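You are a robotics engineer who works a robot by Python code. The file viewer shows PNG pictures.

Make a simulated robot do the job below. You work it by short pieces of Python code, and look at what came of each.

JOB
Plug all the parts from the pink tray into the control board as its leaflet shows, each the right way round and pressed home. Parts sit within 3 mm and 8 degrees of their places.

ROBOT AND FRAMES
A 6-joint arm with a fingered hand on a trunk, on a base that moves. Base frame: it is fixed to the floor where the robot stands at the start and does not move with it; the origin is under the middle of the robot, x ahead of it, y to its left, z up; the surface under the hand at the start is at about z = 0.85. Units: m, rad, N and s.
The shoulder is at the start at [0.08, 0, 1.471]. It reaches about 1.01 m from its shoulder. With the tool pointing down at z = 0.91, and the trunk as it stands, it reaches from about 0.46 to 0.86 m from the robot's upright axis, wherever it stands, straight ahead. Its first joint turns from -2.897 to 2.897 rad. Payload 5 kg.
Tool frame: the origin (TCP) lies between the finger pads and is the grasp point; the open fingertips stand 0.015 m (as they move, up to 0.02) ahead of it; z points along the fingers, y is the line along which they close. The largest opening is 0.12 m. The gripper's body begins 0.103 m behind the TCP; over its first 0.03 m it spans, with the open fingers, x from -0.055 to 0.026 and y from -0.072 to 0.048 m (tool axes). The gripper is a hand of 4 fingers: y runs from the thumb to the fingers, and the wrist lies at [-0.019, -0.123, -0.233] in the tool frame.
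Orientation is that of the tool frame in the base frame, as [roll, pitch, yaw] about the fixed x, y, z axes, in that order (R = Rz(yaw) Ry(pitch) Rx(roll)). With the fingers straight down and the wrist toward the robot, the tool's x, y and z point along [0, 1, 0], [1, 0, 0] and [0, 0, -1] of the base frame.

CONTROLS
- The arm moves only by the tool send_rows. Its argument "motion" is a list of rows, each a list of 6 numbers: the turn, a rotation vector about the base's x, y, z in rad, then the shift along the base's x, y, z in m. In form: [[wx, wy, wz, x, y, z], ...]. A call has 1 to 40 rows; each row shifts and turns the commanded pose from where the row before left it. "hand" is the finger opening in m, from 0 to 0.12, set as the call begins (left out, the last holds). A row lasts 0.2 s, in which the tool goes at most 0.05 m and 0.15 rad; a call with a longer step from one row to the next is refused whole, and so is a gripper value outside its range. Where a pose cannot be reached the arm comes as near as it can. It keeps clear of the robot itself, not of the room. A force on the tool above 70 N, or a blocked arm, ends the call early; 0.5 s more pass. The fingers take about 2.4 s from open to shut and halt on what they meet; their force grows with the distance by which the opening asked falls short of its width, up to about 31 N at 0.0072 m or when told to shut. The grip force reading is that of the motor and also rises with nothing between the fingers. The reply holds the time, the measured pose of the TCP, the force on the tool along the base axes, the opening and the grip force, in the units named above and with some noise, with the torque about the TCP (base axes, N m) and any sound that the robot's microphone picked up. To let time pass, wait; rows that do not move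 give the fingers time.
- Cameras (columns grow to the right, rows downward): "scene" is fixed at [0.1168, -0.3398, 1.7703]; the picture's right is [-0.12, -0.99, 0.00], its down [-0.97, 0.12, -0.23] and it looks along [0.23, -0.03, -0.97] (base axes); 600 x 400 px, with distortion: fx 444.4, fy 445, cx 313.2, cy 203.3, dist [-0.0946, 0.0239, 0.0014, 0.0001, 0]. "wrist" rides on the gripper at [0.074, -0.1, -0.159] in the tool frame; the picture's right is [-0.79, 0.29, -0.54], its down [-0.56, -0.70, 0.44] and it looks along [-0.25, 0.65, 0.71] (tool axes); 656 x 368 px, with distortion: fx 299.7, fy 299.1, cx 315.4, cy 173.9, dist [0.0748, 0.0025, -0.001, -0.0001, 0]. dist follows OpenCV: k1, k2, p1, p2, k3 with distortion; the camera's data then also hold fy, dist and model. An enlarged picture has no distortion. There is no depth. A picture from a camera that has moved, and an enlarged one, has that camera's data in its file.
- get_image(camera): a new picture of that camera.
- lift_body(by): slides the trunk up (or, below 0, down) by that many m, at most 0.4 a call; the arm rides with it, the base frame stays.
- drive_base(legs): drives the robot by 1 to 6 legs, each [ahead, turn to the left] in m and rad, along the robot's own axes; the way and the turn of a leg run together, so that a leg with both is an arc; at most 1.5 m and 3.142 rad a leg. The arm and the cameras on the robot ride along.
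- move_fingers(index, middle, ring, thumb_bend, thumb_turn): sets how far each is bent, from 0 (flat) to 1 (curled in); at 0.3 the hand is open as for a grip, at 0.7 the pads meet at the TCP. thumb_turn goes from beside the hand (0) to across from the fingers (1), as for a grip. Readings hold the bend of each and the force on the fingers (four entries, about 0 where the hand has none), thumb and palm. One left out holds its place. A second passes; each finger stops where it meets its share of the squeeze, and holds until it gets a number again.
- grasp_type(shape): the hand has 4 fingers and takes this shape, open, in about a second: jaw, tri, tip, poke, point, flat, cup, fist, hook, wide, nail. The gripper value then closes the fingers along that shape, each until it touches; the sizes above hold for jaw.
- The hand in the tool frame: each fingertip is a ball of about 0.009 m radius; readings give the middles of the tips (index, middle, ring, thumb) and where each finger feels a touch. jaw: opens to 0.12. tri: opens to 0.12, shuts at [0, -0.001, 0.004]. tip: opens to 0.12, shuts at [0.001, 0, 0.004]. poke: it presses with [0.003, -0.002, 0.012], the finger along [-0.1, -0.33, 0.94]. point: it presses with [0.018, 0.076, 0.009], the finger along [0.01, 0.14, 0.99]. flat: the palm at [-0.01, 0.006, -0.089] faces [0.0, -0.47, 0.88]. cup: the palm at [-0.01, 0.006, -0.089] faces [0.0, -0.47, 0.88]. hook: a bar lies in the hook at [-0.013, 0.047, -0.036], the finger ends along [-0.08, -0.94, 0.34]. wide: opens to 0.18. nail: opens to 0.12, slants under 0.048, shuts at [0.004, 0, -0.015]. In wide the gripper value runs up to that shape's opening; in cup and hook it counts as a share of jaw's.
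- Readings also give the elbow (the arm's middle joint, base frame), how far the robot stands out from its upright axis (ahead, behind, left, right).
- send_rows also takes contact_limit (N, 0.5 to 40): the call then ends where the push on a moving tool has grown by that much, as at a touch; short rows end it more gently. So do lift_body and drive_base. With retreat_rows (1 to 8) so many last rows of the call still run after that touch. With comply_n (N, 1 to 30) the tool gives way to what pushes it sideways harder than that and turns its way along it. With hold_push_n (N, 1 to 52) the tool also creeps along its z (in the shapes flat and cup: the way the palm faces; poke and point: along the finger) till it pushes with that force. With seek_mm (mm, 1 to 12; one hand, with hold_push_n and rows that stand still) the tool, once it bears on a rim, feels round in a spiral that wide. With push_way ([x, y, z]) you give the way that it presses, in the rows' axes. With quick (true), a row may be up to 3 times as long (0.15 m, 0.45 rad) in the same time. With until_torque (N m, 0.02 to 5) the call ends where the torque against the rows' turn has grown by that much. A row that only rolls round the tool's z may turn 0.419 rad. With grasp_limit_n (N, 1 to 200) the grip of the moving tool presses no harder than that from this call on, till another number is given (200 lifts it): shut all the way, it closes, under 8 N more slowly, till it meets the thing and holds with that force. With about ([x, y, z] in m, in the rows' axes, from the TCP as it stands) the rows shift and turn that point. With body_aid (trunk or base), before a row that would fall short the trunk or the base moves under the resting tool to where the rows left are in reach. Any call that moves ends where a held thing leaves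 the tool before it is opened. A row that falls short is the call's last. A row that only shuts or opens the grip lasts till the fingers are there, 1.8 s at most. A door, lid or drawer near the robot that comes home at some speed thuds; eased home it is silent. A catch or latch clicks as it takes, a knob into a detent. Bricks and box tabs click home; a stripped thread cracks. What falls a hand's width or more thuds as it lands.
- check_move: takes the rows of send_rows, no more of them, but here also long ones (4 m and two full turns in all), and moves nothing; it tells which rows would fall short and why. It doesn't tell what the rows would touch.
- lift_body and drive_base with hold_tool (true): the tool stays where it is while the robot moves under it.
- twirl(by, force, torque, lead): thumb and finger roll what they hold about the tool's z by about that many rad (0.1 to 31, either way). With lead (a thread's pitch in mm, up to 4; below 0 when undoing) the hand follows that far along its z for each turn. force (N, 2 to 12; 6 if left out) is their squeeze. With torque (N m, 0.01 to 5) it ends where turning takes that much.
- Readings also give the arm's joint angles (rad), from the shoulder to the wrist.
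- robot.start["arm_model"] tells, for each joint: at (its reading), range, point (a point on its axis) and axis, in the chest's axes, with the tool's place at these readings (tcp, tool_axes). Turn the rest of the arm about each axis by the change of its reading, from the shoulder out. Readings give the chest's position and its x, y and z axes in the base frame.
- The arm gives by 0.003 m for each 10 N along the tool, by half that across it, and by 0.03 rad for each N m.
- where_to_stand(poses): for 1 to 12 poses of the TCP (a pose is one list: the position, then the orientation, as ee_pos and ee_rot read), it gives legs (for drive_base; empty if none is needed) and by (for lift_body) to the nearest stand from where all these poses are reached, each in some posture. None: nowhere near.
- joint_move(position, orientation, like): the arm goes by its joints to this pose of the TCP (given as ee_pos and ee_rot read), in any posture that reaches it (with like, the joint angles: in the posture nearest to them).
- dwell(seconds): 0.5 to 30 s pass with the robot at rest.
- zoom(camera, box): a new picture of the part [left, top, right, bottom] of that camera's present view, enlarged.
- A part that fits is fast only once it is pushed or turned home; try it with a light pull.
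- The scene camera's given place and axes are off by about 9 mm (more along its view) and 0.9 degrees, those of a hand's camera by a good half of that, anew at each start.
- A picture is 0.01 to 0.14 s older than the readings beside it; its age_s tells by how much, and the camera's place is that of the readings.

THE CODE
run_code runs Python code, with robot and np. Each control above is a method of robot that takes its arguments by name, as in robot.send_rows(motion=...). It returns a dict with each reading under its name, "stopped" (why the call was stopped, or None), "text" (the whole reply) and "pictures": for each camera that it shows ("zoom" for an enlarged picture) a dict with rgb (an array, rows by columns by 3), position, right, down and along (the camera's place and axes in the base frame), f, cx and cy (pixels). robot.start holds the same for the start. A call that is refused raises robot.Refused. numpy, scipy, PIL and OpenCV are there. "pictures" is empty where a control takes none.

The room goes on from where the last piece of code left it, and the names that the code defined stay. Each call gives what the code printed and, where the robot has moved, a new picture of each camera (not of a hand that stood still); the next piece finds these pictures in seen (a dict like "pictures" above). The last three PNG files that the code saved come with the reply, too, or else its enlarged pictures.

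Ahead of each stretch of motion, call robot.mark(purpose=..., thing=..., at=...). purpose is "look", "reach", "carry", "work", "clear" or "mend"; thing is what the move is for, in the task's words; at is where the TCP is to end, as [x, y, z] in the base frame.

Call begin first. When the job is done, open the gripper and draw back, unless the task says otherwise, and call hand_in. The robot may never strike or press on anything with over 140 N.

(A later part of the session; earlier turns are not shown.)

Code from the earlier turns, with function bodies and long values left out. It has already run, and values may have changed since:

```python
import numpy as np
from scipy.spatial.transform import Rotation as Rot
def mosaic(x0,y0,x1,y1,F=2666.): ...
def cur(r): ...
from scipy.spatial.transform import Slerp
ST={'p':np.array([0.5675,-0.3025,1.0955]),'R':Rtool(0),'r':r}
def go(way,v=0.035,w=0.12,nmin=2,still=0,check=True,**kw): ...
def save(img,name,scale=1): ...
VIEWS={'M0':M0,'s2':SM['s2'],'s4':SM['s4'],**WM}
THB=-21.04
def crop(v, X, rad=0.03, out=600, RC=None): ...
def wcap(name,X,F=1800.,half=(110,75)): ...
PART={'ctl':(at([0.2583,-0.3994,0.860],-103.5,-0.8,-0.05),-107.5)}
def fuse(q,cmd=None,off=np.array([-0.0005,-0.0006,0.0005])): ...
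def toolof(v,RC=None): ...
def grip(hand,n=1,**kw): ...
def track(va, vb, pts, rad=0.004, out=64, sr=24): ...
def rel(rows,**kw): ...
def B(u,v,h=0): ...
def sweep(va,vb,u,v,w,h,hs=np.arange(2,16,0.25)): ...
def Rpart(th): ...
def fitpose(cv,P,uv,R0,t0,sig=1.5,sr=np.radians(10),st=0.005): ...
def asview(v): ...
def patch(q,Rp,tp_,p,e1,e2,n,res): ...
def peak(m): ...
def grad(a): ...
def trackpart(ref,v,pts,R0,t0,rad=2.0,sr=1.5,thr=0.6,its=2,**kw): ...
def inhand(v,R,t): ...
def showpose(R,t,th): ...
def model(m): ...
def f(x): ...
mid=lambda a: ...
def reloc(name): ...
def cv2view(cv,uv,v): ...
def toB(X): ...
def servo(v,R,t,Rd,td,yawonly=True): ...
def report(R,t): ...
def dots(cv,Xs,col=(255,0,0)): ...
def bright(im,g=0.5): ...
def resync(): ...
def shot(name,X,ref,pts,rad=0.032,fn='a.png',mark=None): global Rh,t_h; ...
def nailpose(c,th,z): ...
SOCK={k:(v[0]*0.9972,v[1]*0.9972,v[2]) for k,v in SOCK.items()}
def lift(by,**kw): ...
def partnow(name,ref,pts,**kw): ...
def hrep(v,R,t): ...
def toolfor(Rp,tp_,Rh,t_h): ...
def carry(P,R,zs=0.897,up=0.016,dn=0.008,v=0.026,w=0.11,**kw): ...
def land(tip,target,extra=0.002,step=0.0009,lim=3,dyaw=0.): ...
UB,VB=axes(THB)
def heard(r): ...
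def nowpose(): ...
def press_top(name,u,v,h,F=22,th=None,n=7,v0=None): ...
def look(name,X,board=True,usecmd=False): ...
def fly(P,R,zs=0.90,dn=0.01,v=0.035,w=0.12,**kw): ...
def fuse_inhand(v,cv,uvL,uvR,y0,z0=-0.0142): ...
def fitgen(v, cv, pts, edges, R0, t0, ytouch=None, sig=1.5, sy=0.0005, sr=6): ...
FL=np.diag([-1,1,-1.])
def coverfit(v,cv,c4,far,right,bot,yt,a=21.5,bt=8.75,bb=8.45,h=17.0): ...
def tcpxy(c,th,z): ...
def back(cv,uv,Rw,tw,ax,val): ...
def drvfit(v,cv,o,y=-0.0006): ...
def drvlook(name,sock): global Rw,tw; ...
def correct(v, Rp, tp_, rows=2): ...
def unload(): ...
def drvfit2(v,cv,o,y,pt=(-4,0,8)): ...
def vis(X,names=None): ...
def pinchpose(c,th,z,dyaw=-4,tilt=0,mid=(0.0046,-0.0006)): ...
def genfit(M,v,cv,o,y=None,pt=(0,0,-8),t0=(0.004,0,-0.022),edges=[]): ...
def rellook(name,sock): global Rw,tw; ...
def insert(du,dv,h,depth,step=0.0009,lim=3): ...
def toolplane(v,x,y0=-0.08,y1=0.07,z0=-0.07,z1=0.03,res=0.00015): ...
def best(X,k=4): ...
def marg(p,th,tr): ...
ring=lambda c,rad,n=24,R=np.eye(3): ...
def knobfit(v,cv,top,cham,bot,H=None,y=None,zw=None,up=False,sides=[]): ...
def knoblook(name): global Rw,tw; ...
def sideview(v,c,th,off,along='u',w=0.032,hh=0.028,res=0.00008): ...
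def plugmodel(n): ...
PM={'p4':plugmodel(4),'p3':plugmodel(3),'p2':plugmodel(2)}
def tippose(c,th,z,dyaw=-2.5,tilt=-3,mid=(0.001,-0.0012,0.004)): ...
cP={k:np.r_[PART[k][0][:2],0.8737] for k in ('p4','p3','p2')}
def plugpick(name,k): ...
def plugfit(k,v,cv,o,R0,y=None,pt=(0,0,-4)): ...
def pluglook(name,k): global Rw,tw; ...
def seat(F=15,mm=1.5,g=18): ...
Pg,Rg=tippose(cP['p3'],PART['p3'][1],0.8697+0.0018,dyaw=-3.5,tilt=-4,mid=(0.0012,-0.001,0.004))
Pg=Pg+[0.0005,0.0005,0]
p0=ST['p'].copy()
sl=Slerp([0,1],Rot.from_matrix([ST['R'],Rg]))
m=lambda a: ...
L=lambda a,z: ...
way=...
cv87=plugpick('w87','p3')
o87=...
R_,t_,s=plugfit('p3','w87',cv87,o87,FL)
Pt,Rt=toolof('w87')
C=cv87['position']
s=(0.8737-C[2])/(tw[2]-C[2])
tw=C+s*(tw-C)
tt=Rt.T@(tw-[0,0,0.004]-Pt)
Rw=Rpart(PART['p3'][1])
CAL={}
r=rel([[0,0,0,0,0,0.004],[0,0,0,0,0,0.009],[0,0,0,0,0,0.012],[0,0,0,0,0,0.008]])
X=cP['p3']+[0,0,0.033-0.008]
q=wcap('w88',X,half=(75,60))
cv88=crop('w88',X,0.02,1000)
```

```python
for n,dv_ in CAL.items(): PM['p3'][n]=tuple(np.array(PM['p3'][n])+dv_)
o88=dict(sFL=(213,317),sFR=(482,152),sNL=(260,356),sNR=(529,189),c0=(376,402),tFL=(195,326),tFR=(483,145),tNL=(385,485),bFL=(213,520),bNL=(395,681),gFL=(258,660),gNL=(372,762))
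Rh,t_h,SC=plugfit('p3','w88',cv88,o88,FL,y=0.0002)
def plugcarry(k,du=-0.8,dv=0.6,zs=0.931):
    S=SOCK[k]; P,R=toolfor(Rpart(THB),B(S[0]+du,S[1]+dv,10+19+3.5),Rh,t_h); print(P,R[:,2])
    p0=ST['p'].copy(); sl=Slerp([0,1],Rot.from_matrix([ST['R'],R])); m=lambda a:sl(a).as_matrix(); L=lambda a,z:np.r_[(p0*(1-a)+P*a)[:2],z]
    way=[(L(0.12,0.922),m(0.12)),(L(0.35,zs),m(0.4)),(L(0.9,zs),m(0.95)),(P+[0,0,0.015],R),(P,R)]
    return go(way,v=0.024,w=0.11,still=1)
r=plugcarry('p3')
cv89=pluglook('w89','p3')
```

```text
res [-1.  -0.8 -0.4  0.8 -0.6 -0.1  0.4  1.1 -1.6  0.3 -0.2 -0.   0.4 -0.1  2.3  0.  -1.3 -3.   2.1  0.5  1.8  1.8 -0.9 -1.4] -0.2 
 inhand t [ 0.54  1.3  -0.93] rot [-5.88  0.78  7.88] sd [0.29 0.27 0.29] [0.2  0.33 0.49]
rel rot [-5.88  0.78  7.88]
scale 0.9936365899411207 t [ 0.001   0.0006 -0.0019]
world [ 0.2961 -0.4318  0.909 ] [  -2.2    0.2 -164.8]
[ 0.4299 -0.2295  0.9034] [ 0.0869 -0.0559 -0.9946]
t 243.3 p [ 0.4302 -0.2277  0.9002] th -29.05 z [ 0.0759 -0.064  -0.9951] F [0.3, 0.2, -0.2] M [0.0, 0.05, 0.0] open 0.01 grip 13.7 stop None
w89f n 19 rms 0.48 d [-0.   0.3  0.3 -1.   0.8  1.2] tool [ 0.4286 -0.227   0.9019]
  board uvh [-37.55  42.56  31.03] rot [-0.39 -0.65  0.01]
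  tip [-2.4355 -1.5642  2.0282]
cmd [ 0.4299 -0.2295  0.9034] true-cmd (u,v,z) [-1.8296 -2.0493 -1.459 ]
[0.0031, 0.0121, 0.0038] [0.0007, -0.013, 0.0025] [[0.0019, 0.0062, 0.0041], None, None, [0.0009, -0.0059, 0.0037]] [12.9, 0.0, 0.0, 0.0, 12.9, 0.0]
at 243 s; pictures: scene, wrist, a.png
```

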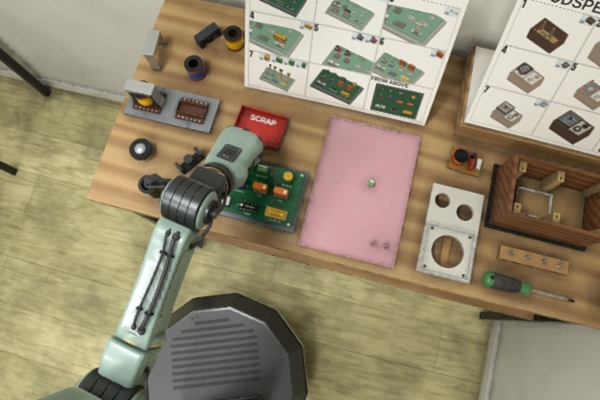

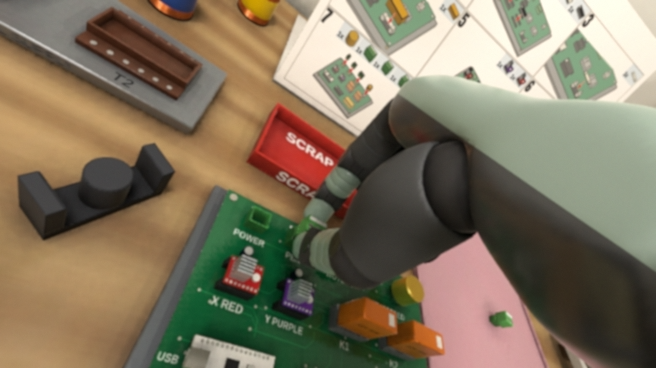

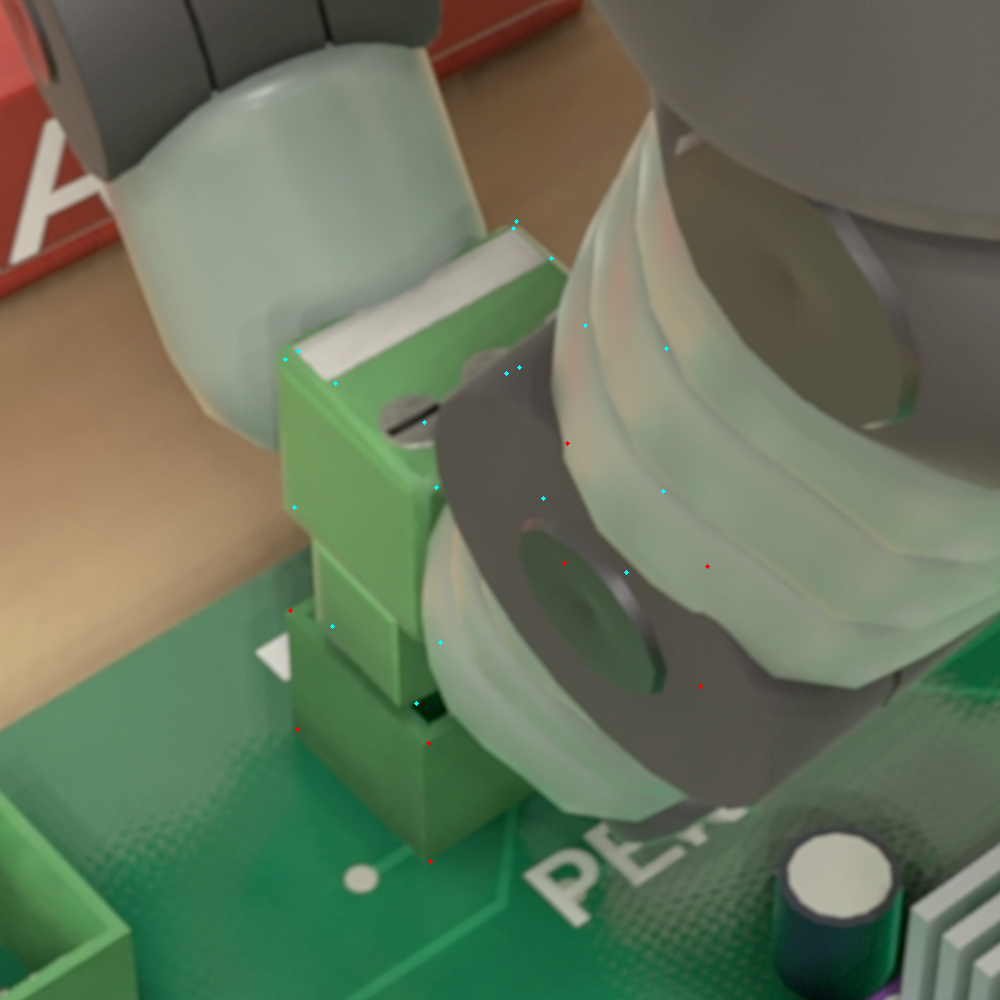

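```python
o89=dict(sFL=(295,346),sFR=(515,231),sNL=(329,381),sNR=(549,261),c0=(413,421),tFL=(279,354),tFR=(516,224),tNL=(420,484),bFL=(285,504),gFL=(319,623),gNL=(403,706))
Rh,t_h,SC=plugfit('p3','w89',cv89,o89,FL,y=0.0004)
Pt,Rt=toolof('w89'); Rw,tw=Rt@Rh,Pt+Rt@t_h; report(Rw,tw); S=SOCK['p3']; print('tip',toB(tw+Rw@[0,0,-0.019])-S)
rows=correct('w89',Rpart(THB),B(S[0],S[1],10+19+0.8),rows=2)
r=rel(rows+[[0]*6])
cv90=pluglook('w90','p3')
```

```text
res [-1.5 -0.1 -0.6  0.  -0.9 -0.8  0.4  0.8  0.5 -0.2 -0.2 -0.3  0.3  0.2  1.2  0.9  0.4 -0.2  1.1  0.8 -0.8 -1. ] -0.3 
 inhand t [ 0.92  1.25 -1.13] rot [-6.06  1.52  5.73] sd [0.33 0.3  0.32] [0.26 0.42 0.62]
rel rot [-6.06  1.52  5.73]
scale 0.996027653476738 t [ 0.0012  0.0008 -0.0018]
world [ 0.4298 -0.2263  0.9037] [  -0.5    0.2 -113.3]
  board uvh [-37.73  42.82  30.87] rot [-0.48  0.2  -2.1 ]
tip [-2.8989 -1.336   1.8695]
turn [ 0.48 -0.2   2.1 ] shift [ 2.87  1.24 -1.07]
t 244.0 p [ 0.4296 -0.2311  0.902 ] th -27.12 z [ 0.0891 -0.0615 -0.9941] F [-1.1, 1.0, 0.7] M [0.0, 0.01, 0.0] open 0.01 grip 14.2 stop None
tips [0.0031, 0.0121, 0.0038] [0.0007, -0.013, 0.0025] ff [12.4, 0.0, 0.0, 0.1, 13.6, 0.0] touch [[0.0022, 0.0064, 0.0041], None, None, [0.0012, -0.0071, 0.0042]] meanF None sound None
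w90f n 21 rms 0.42 d [-0.   0.2 -0.1 -0.3  0.8  0.7] tool [ 0.4286 -0.2306  0.9017]
  board uvh [-34.43  44.07  30.72] rot [-0.01  0.41 -0.19]
  tip [0.3338 0.0688 1.7157]
cmd [ 0.43   -0.2326  0.9023] true-cmd (u,v,z) [-1.3761 -1.9823 -0.5519]
[0.0031, 0.0121, 0.0038] [0.0007, -0.013, 0.0025] [[0.0022, 0.0064, 0.0041], None, None, [0.0012, -0.0071, 0.0042]] [12.4, 0.0, 0.0, 0.1, 13.6, 0.0]
at 244 s; pictures: scene, wrist, a.png
```

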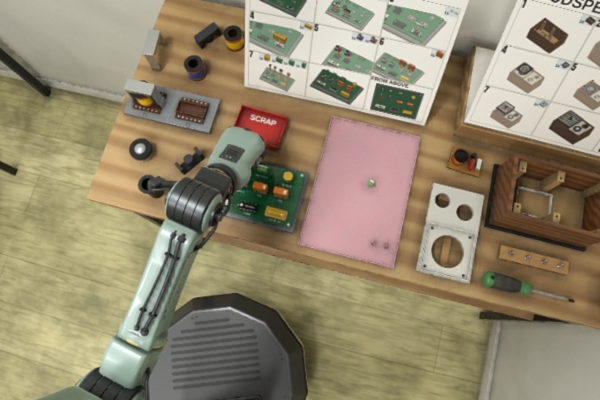

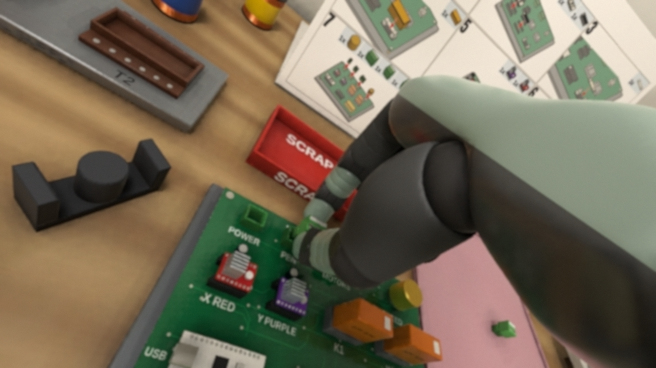

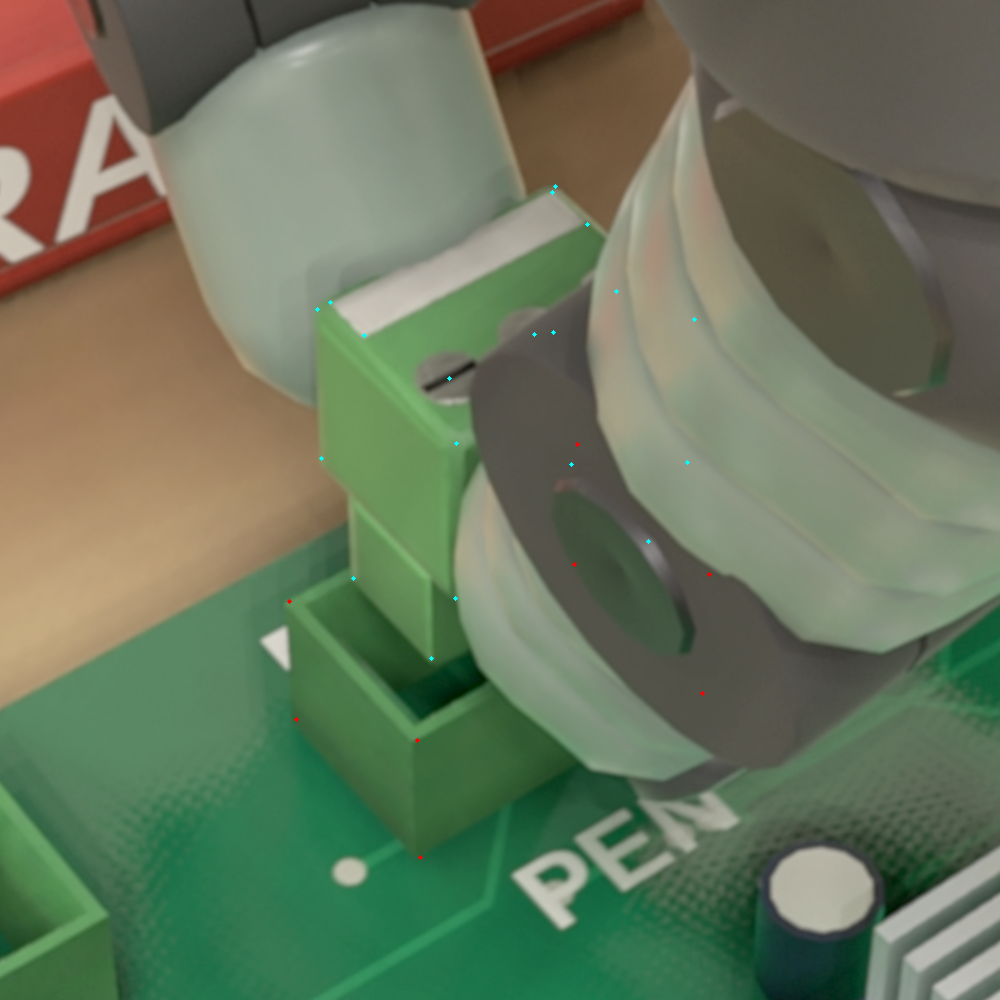

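```python
robot.mark(purpose='work',thing='3-pin plug',at=list(map(float,ST['p']-[0,0,0.010])))
d=-0.0003*UB
r=rel([[0,0,0,*d]]+[[0]*6]*8,hold_push_n=19,push_way=[0,0,-1],hand=0.0,grasp_limit_n=22); heard(r)
cv91=pluglook('w91','p3')
```

```text
t 246.1 p [ 0.4282 -0.2322  0.891 ] th -27.30 z [ 0.0956 -0.0618 -0.9935] F [-7.2, 1.6, 18.0] M [0.1, -0.01, -0.13] open 0.0085 grip 22.2 stop None
tips [0.0059, 0.0105, 0.0052] [0.0007, -0.013, 0.0025] ff [18.9, 0.0, 0.0, 0.0, 26.1, 0.0] touch [[0.0061, 0.0051, 0.0035], None, None, [0.0026, -0.007, 0.0042]] meanF [-4.04, 2.61, 13.43] sound None
HEARD: heard: snap
w91f n 19 rms 0.45 d [ 0.   0.1  0.4  0.4  0.5 -0.1] tool [ 0.4286 -0.2312  0.8912]
  board uvh [-33.87  44.22  20.21] rot [ 0.46  0.47 -0.32]
  tip [ 0.8746  0.3756 -8.7913]
cmd [ 0.4301 -0.2323  0.9023] true-cmd (u,v,z) [ -0.518   -1.8195 -11.0672]
[0.0059, 0.0105, 0.0052] [0.0007, -0.013, 0.0025] [[0.0061, 0.0051, 0.0035], None, None, [0.0026, -0.007, 0.0042]] [18.9, 0.0, 0.0, 0.0, 26.1, 0.0]
at 246 s; pictures: scene, wrist, a.png
```

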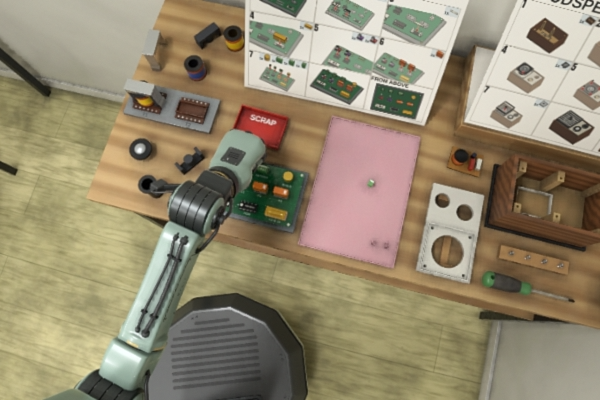

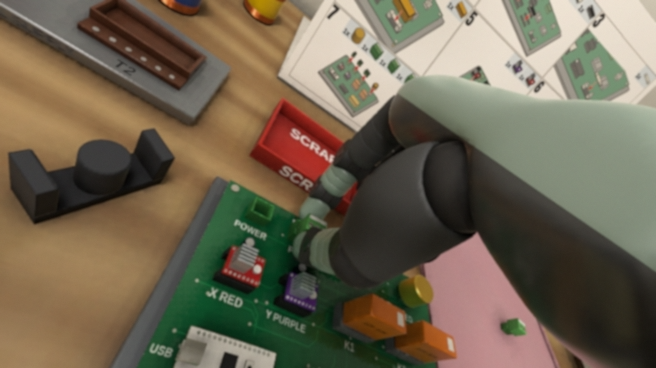

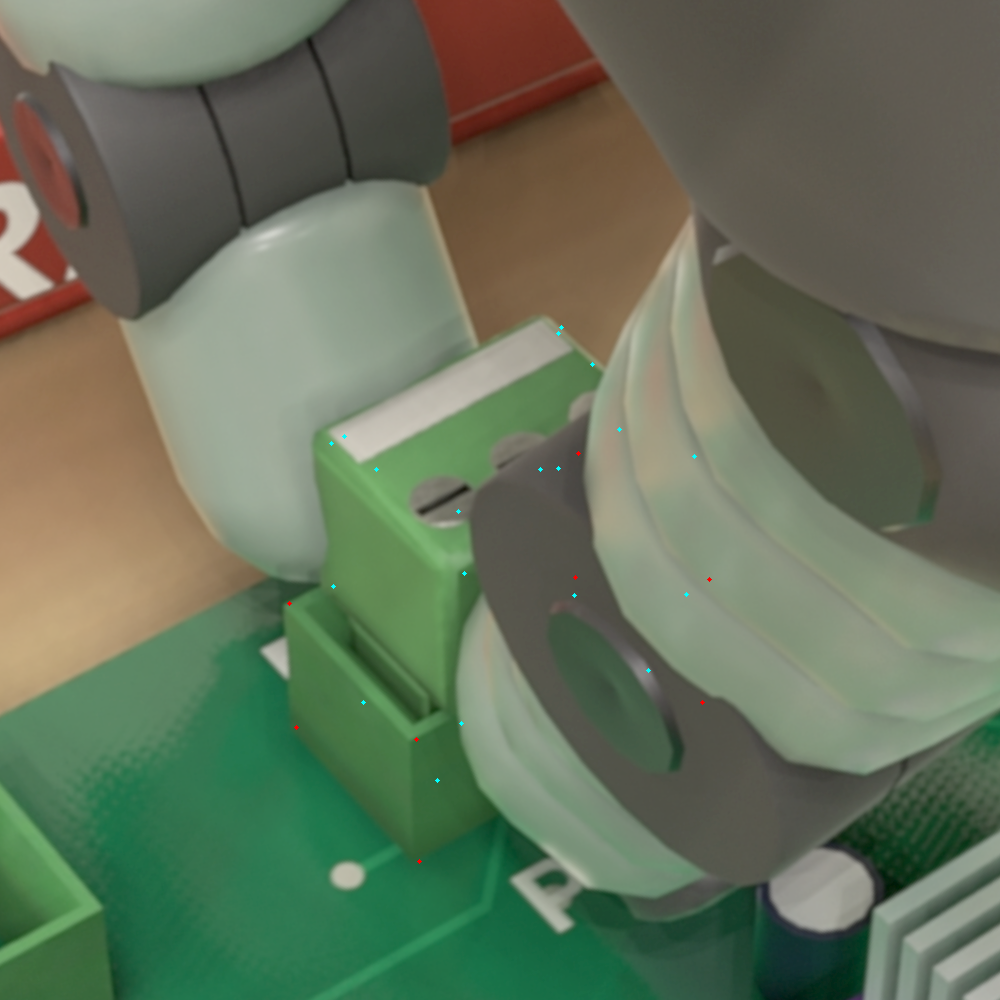

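```python
ST['p'][:2]=ST['p'][:2]
Pg,Rg=tippose(cP['p2'],PART['p2'][1],0.8697+0.0006,dyaw=-5,tilt=-5,mid=(0.0014,-0.0006,0.0035)); Pg=Pg+[0.0003,0.0005,0]; print(Pg)
robot.mark(purpose='clear',thing='3-pin plug',at=list(map(float,nowpose()+[0,0,0.03])))
pz=nowpose()[2]; r=rel([[0,0,0,*(-0.001*VB+[0,0,0.00045*18])]]); ST['p'][2]=pz+0.001
r=rel([[0,0,0,0,0,0.001],[0,0,0,0,0,0.007],[0,0,0,0,0,0.013]],hand=0.018)
robot.mark(purpose='reach',thing='2-pin plug',at=list(map(float,Pg)))
p0=ST['p'].copy(); sl=Slerp([0,1],Rot.from_matrix([ST['R'],Rg])); m=lambda a:sl(a).as_matrix(); L=lambda a,z:np.r_[(p0*(1-a)+Pg*a)[:2],z]
way=[(L(0.03,0.927),m(0.03)),(L(0.15,0.933),m(0.15)),(L(0.55,0.931),m(0.6)),(L(0.95,0.906),m(0.98)),(Pg+[0,0,0.021],Rg),(Pg,Rg)]
r=go(way,v=0.028,still=1,hand=0.024)
cv92=plugpick('w92','p2')
```

```text
[ 0.3605 -0.4942  0.8738]
t 246.6 p [ 0.4293 -0.2304  0.8906] th -27.40 z [ 0.0897 -0.0624 -0.994 ] F [-2.6, -0.1, 5.4] M [0.03, 0.01, -0.09] open 0.0082 grip 22.3 stop None
tips [0.0066, 0.0106, 0.005] [0.0009, -0.0121, 0.0034] ff [18.6, 0.1, 0.1, 0.1, 21.9, 0.0] touch [[0.0058, 0.006, 0.0043], None, None, [0.001, -0.0066, 0.0042]] meanF None sound None
t 247.6 p [ 0.4281 -0.2306  0.9097] th -27.23 z [ 0.0873 -0.0607 -0.9943] F [0.0, 0.6, 0.0] M [0.01, 0.0, -0.01] open 0.0184 grip 0.1 stop None
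tips [0.006, 0.0159, 0.0057] [-0.0001, -0.0177, 0.0031] ff [0.1, 0.0, 0.0, 0.0, 0.0, 0.0] touch None meanF None sound None
t 251.1 p [ 0.3616 -0.4929  0.8712] th -42.28 z [ 0.0558 -0.0657 -0.9963] F [-0.9, 0.0, 2.0] M [0.05, 0.04, -0.03] open 0.0242 grip 0.1 stop None
[[0.0016, 0.0219, 0.0046], [-0.0125, -0.0041, -0.0553], [-0.0326, -0.0092, -0.0651], [0.0005, -0.0218, 0.0036]] [None, None, None, [0.0036, -0.0263, 0.0146]] [0.1, 0.0, 0.0, 0.0, 2.7, 0.1]
at 251 s; pictures: scene, wrist, a.png
```

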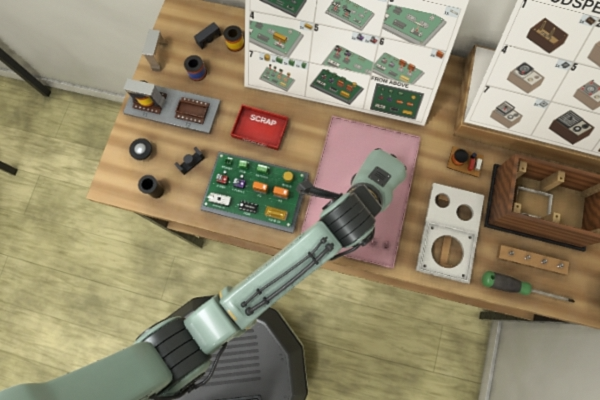

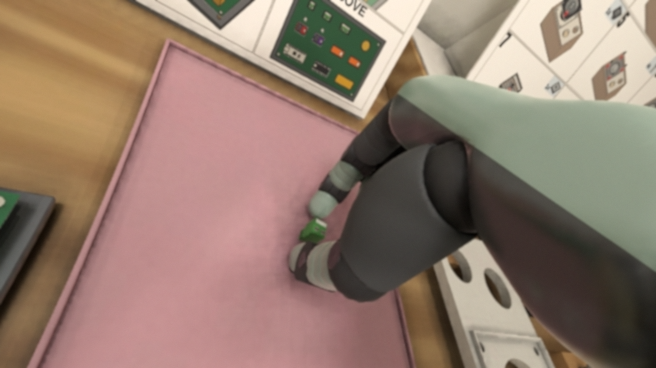

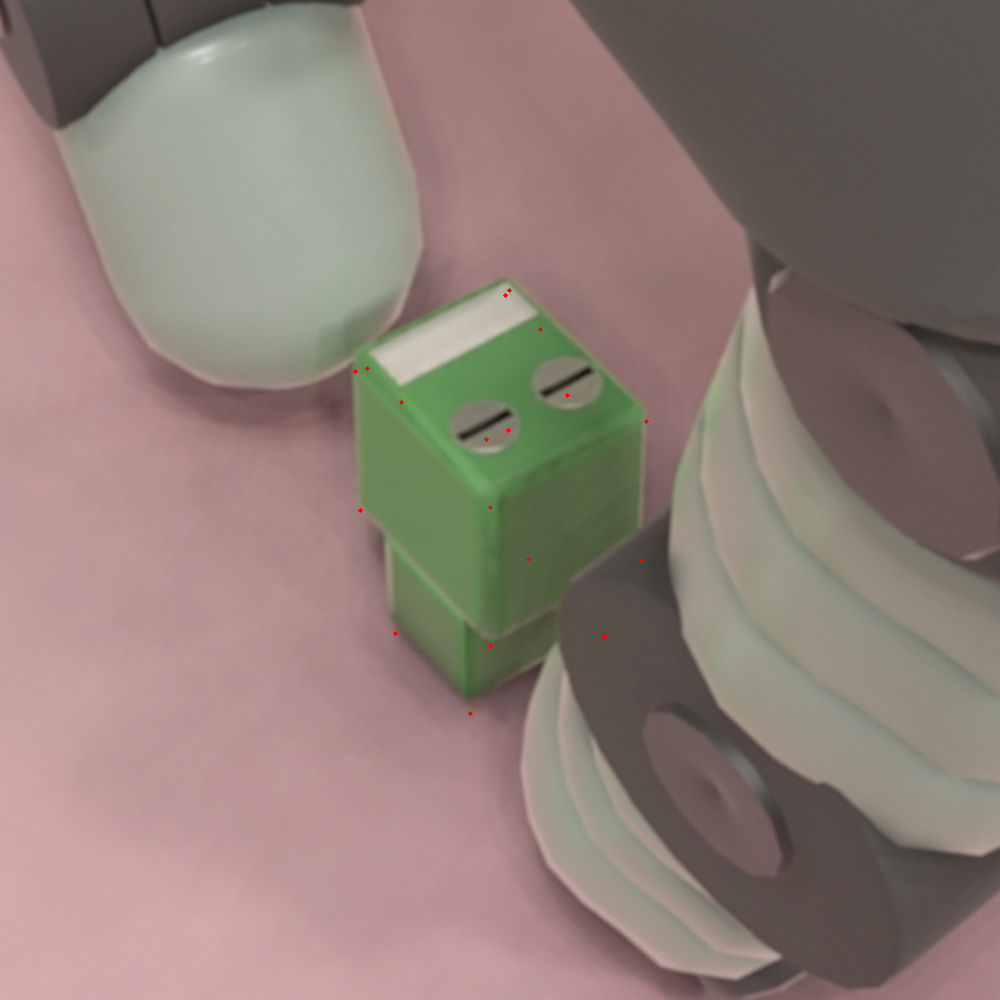

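```python
o92=dict(sFL=(369,350),sFR=(505,282),sNL=(402,386),sNR=(540,315),c0=(486,426),c1=(567,383),tFL=(353,359),tFR=(507,276),tNR=(646,411),tNL=(489,494),bFL=(360,502),bNL=(491,640),gFL=(391,614),gNL=(469,699))
for n,dv_ in CAL.items():
    if n in PM['p2'] and n[0]!='c': PM['p2'][n]=tuple(np.array(PM['p2'][n])+dv_)
R_,t_,s=plugfit('p2','w92',cv92,o92,FL)
Pt,Rt=toolof('w92'); C=cv92['position']; tw=Pt+Rt@t_; s=(0.8737-C[2])/(tw[2]-C[2]); tw=C+s*(tw-C); tt=Rt.T@(tw-[0,0,0.0045]-Pt); print('scale',s,'pinch point in tool',tt*1e3)
d=tt-np.array([0.0016,0.0,0.0036]); print(d*1e3)
```

```text
res [-0.9  0.9  0.4  0.1 -0.6 -0.1 -0.  -0.1 -0.4  0.4  0.   0.   0.6 -0.   0.9 -0.4 -0.7 -0.1  1.1 -0.5 -0.3 -0.6  0.1  0.6  0.4  1.2 -0.5 -1.3] -0.7 
 inhand t [-0.48  0.37 -2.71] rot [-4.46  0.2   4.18] sd [0.33 0.31 0.35] [0.3  0.44 0.66]
rel rot [-4.46  0.2   4.18]
world [ 0.3611 -0.4939  0.8741] [   0.4   -0.7 -128.2]
scale 1.003011635077755 pinch point in tool [-0.6432  0.3008  2.2477]
[-2.2432  0.3008 -1.3523]
at 251 s; pictures: none, as the robot has not moved
```

```python
dl=ST['R']@np.array([-0.0022,0.0003,0])
r=rel([[0,0,0,*(dl*0.3+[0,0,0.0021])],[0,0,0,*(dl*0.7)]])
r=grip(0.0,grasp_limit_n=14)
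assert r['touch'][0] is not None and r['touch'][3] is not None
robot.mark(purpose='carry',thing='2-pin plug',at=list(map(float,B(-70,44,21))))
r=rel([[0,0,0,0,0,0.004],[0,0,0,0,0,0.009],[0,0,0,0,0,0.012],[0,0,0,0,0,0.008]])
X=cP['p2']+[0,0,0.033-0.008]
q=wcap('w93',X,half=(75,60)); fuse(q)
cv93=crop('w93',X,0.02,1000); save(bright(cv93['rgb'],0.7),'a.png')
```

```text
t 251.9 p [ 0.3593 -0.4948  0.8721] th -42.28 z [ 0.0558 -0.0657 -0.9963] F [0.1, 0.2, 0.4] M [0.03, 0.0, -0.01] open 0.0227 grip 0.0 stop None
tips [0.0016, 0.0219, 0.0046] [-0.0003, -0.0228, 0.0037] ff [0.0, 0.0, 0.0, 0.1, 1.0, 0.0] touch [None, None, None, [0.0038, -0.0273, 0.0162]] meanF None sound None
t 253.4 p [ 0.3592 -0.4947  0.8718] th -42.27 z [ 0.0573 -0.067  -0.9961] F [0.4, 0.7, -0.1] M [0.01, 0.0, 0.01] open 0.0059 grip 13.8 stop None
tips [0.0032, 0.012, 0.0045] [-0.0011, -0.0142, 0.0031] ff [12.5, 0.0, 0.0, 0.1, 12.5, 0.0] touch [[0.0016, 0.0063, 0.0047], None, None, [0.0005, -0.0073, 0.0045]]
t 254.7 p [ 0.3596 -0.4942  0.9055] th -42.27 z [ 0.0573 -0.067  -0.9961] F [0.0, 0.4, 0.4] M [0.0, 0.01, 0.0] open 0.0066 grip 14.1 stop None
tips [0.0044, 0.0117, 0.0055] [0.0, -0.0144, 0.0031] ff [13.1, 0.0, 0.0, 0.0, 13.2, 0.1] touch [[0.0031, 0.006, 0.0049], None, None, [0.0018, -0.006, 0.0036]] meanF None sound None
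at 255 s; pictures: scene, wrist, a.png
```

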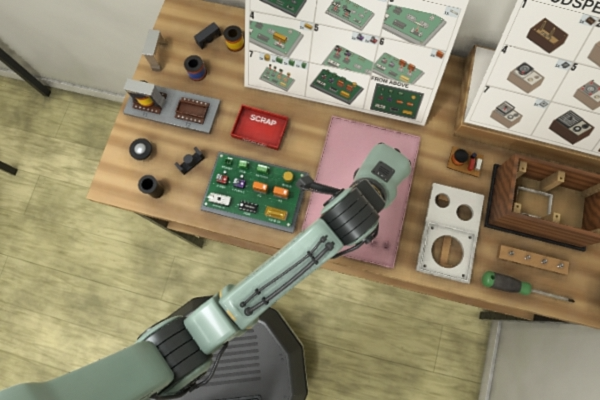

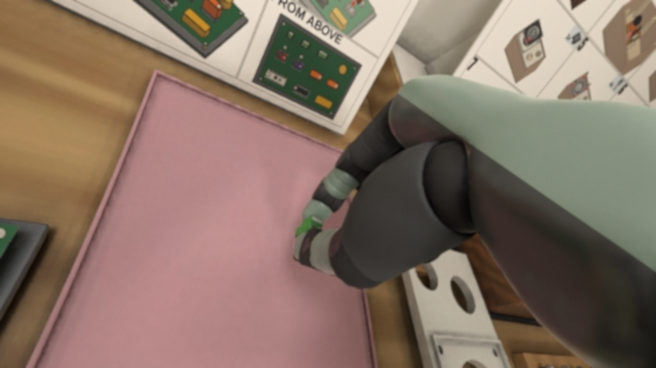

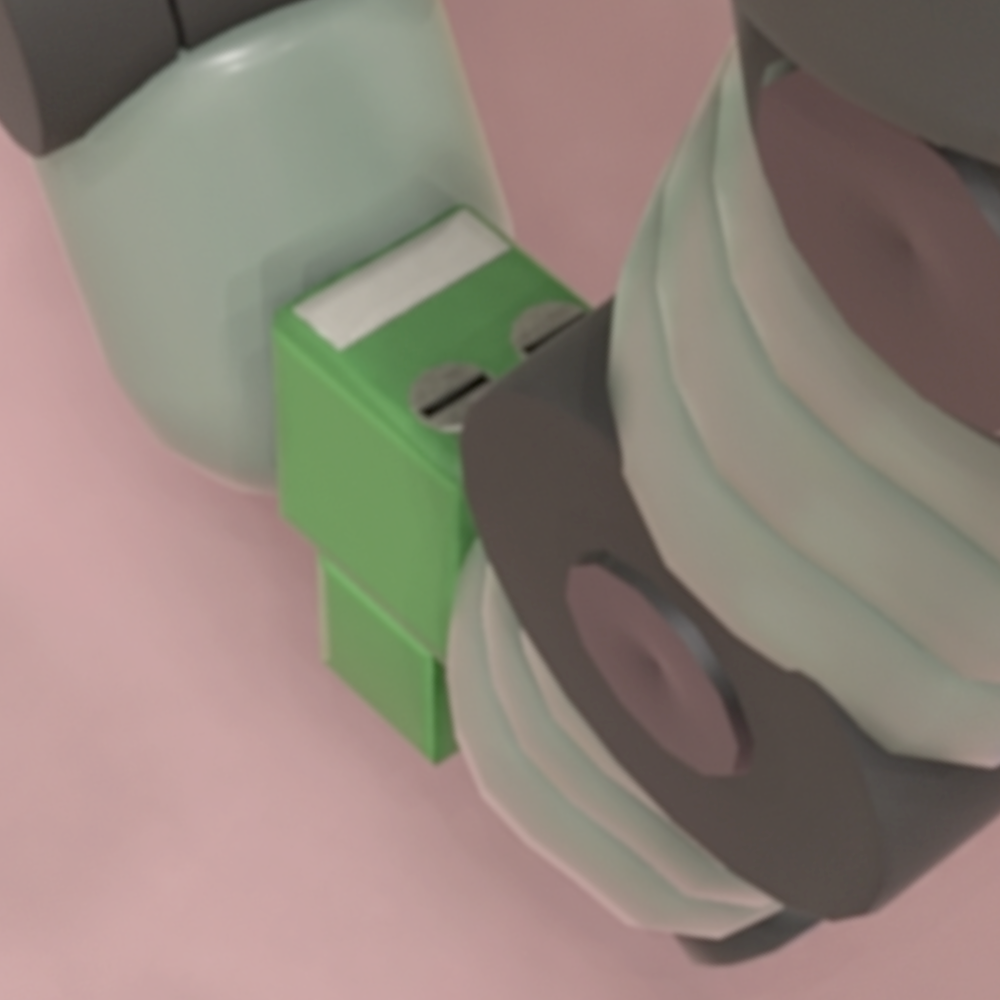

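```python
o93=dict(sFL=(292,309),sFR=(464,209),sNL=(338,350),sNR=(511,247),c0=(455,398),tFL=(274,320),tFR=(465,204),tNL=(460,481),bFL=(281,515),gFL=(324,661),gNL=(438,765))
Rh,t_h,SC=plugfit('p2','w93',cv93,o93,FL,y=0.0001)
r=plugcarry('p2',du=0.7,dv=1.4)
cv94=pluglook('w94','p2')
```

```text
res [-1.3 -0.  -0.4  1.1 -0.3  0.1  0.5  1.7 -0.8 -0.5 -0.7 -0.3  0.6 -0.8  4.3  0.3 -0.1 -1.7  1.5  1.9 -0.9 -1.3] -0.7 
 inhand t [ 2.8   0.72 -2.79] rot [-6.05  1.39  8.87] sd [0.3  0.28 0.39] [0.28 0.45 0.66]
rel rot [-6.05  1.39  8.87]
scale 0.9981572831207446 t [ 0.0029  0.0005 -0.0031]
world [ 0.3618 -0.4919  0.9094] [  -1.1    0.5 -123.4]
[ 0.4419 -0.2003  0.9023] [ 0.0843 -0.0674 -0.9942]
t 258.6 p [ 0.4419 -0.1994  0.8983] th -30.05 z [ 0.0784 -0.0709 -0.9944] F [-1.7, 0.5, -0.1] M [0.0, 0.02, 0.01] open 0.0071 grip 13.8 stop None
w94f n 16 rms 0.39 d [-0.5  0.2  0.3  0.1  0.   1.9] tool [ 0.4413 -0.1989  0.9001]
  board uvh [-70.35  44.26  30.33] rot [-0.27 -0.3  -0.03]
  tip [-0.345  0.17   1.327]
cmd [ 0.4419 -0.2003  0.9023] true-cmd (u,v,z) [-1.13   -1.1562 -2.1549]
[0.0044, 0.0117, 0.0055] [0.001, -0.0133, 0.0031] [[0.0027, 0.0056, 0.0036], None, None, [0.0023, -0.0067, 0.0041]] [12.7, 0.0, 0.0, 0.1, 14.0, 0.0]
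at 259 s; pictures: scene, wrist, a.png
```

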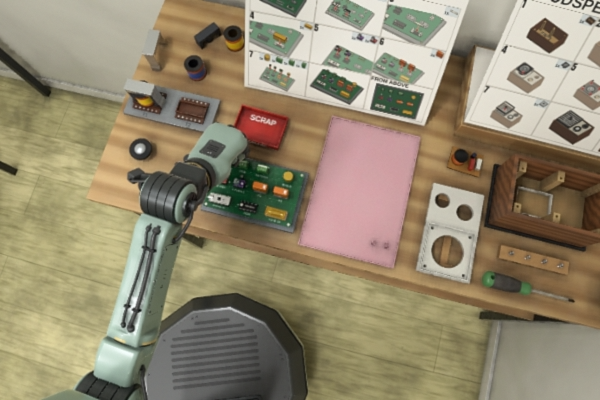

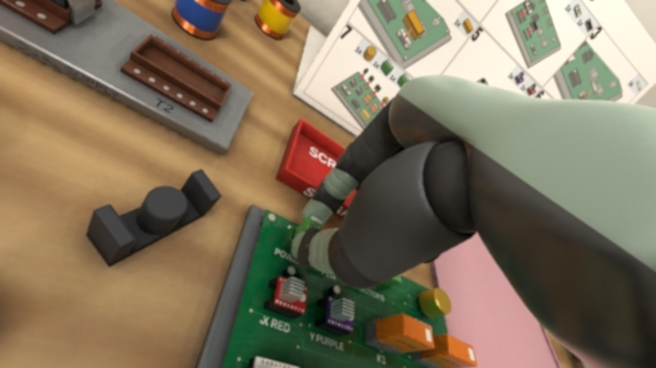

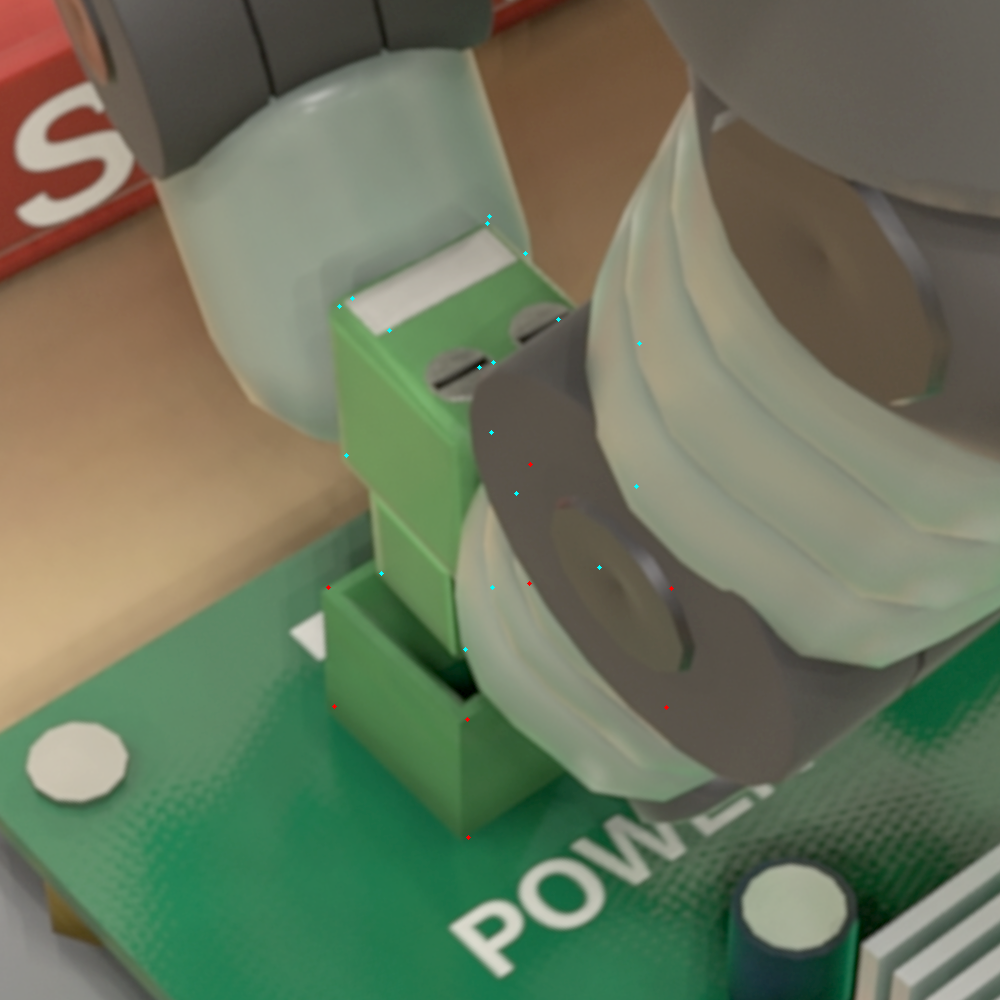

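```python
o94=dict(sFL=(345,302),sFR=(483,230),sNL=(377,336),sNR=(517,260),c0=(462,374),tFL=(330,311),tFR=(485,224),tNL=(466,444),bFL=(341,460),gFL=(378,574),gNL=(458,654))
Rh,t_h,SC=plugfit('p2','w94',cv94,o94,FL,y=0.0)
Pt,Rt=toolof('w94'); Rw,tw=Rt@Rh,Pt+Rt@t_h; report(Rw,tw); S=SOCK['p2']; tip=toB(tw+Rw@[0,0,-0.019])-S; print('tip',tip)
rows=correct('w94',Rpart(THB),B(S[0]-0.15,S[1]-0.1,10+19+max(tip[2]-0.5,0.6)),rows=1)
assert np.linalg.norm(rows[0][3:5])<0.002 and np.linalg.norm(rows[0][:3])<0.1
robot.mark(purpose='work',thing='2-pin plug',at=list(map(float,ST['p']-[0,0,0.010])))
r=rel(rows)
r=rel([[0]*6]*8,hold_push_n=18,push_way=[0,0,-1],hand=0.0,grasp_limit_n=20); heard(r)
cv95=pluglook('w95','p2')
```

```text
res [-1.4  0.6 -0.1  0.1 -0.4  0.2  0.3  1.  -0.1  0.7 -0.3 -0.1  0.5 -0.4  1.1 -1.2  0.2 -1.4  0.6  0.6 -0.6 -0.2] -0.6 
 inhand t [ 3.41  0.91 -2.28] rot [-6.49 -0.43  5.48] sd [0.36 0.32 0.4 ] [0.33 0.53 0.77]
rel rot [-6.49 -0.43  5.48]
scale 0.9956971063971636 t [ 0.0037  0.0004 -0.003 ]
world [ 0.4433 -0.1957  0.903 ] [  -0.7   -1.9 -114.7]
  board uvh [-71.12  44.31  30.18] rot [-0.79 -1.91 -3.51]
tip [-0.5926  0.033   1.192 ]
turn [0.79 1.91 3.51] shift [ 1.   -0.15 -0.62]
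t 259.2 p [ 0.4421 -0.2003  0.8981] th -26.52 z [ 0.1072 -0.0434 -0.9933] F [-2.2, 1.5, 1.9] M [0.0, 0.07, -0.01] open 0.0071 grip 14.1 stop None
tips [0.0041, 0.0109, 0.0044] [0.001, -0.0133, 0.0031] ff [12.5, 0.1, 0.0, 0.0, 14.9, 0.1] touch [[0.0035, 0.0066, 0.0051], None, None, [0.0011, -0.0073, 0.0041]] meanF None sound None
t 261.1 p [ 0.4399 -0.1963  0.8836] th -26.53 z [ 0.1117 -0.0434 -0.9928] F [-6.1, 12.2, 16.9] M [-0.03, 0.09, -0.05] open 0.0055 grip 20.0 stop None
tips [0.0054, -0.006, -0.0019] [-0.0048, -0.004, 0.0] ff [4.7, 0.1, 0.0, 0.0, 41.8, 0.0] touch [[-0.0007, 0.0067, -0.0112], None, None, [-0.0017, -0.0041, 0.0034]] meanF [-4.18, 6.71, 9.56] sound None
HEARD: None
w95f n 9 rms 1.10 d [-0.2  0.1 27.9 -6.   2.9  0.2] tool [ 0.4372 -0.1908  0.8854]
  board uvh [-77.12  37.2   15.63] rot [ 0.4  -0.16  1.8 ]
  tip [ -7.1655  -6.662  -13.3697]
cmd [ 0.4414 -0.2012  0.9017] true-cmd (u,v,z) [ -8.1752  -7.7162 -16.2097]
[0.0054, -0.006, -0.0019] [-0.0048, -0.004, 0.0] [[-0.0007, 0.0067, -0.0112], None, None, [-0.0017, -0.0041, 0.0034]] [4.7, 0.1, 0.0, 0.0, 41.8, 0.0]
at 261 s; pictures: scene, wrist, a.png
```

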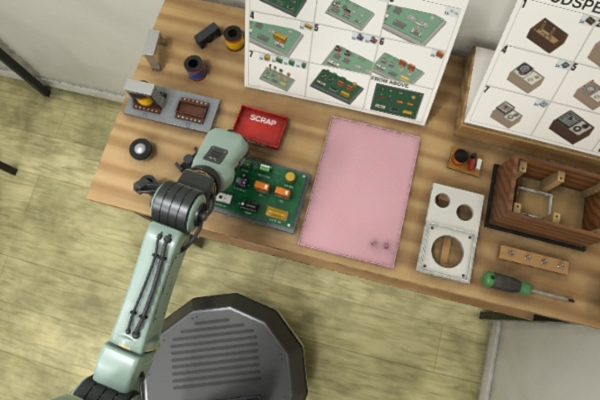

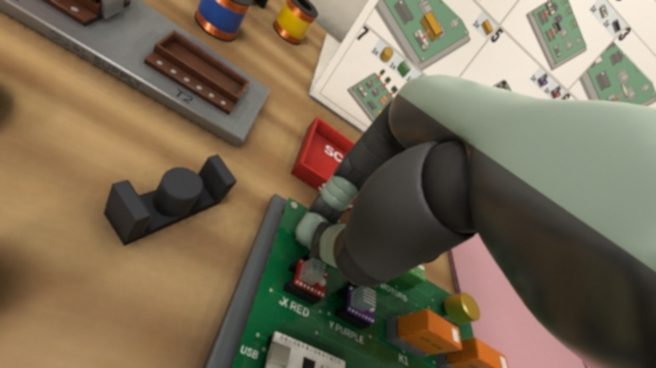

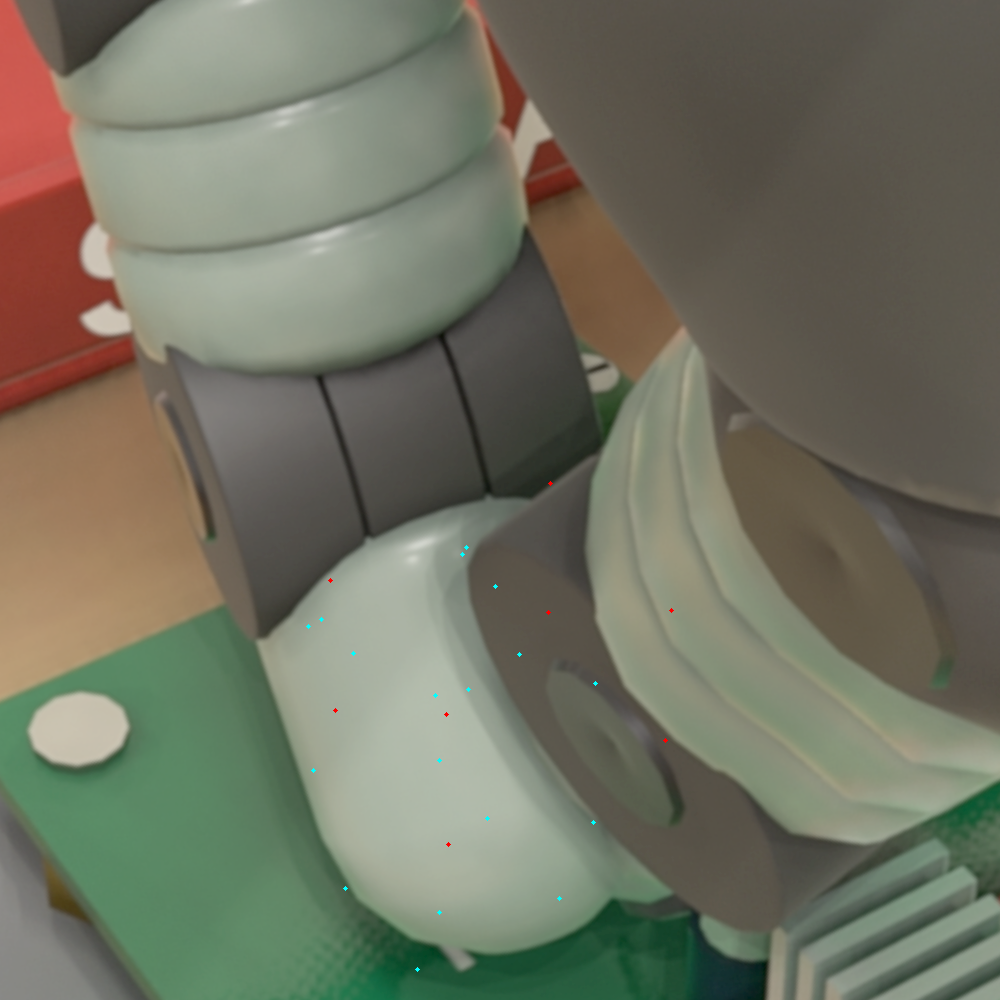

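```python
print(ST['r']['text'])
VIEWS['s95']=mosaic(190,135,320,245)
save(bright(VIEWS['s95']['rgb'],0.7),'a.png')
cv=crop('w95f',B(-60,35,15),0.06,1000); save(bright(cv['rgb'],0.65),'b.png')
cv=crop('w95',B(-66,47,21),0.012,700); save(bright(cv['rgb'],0.5),'c.png')
```

```text
clock: 261.1
ee_pos: [0.4399, -0.1963, 0.8836]
ee_rot: [3.022, -0.011, 1.109]
contact_force: [-6.1, 12.2, 16.9]
mean force: [-4.18, 6.71, 9.56]
moment: [-0.03, 0.09, -0.05]
opening: 0.0055
grip_force: 20.0
shape: tip
bend: [0.74, 1.0, 1.0, 0.68, 1.0]
finger forces: [4.7, 0.1, 0.0, 0.0, 41.8, 0.0]
fingertips: [[0.0054, -0.006, -0.0019], [-0.012, -0.003, -0.0688], [-0.0326, -0.0058, -0.0784], [-0.0048, -0.004, 0.0]]
touch: [[-0.0007, 0.0067, -0.0112], -, -, [-0.0017, -0.0041, 0.0034]]
joint angles: [0.468, -0.108, 0.0, 1.92, 0.014, -1.049, -0.003]
elbow: [-0.0041, 0.0018, 1.0575]
joints allow a turn about the tool's z of: [1.92, -2.094]
trunk travel left (down, up): [-0.745, 0.095]
robot x, y, heading: [-0.0816, 0.0007, 0.001]
stands out: [0.563, 0.296, 0.338, 0.338]
chest position: [-0.0822, 0.0022, 1.4667]
chest axes: [[1.0, 0.0, 0.002], [0.0, 1.0, -0.0019], [-0.002, 0.0019, 1.0]]
at 261 s; pictures: a.png, b.png, c.png
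```

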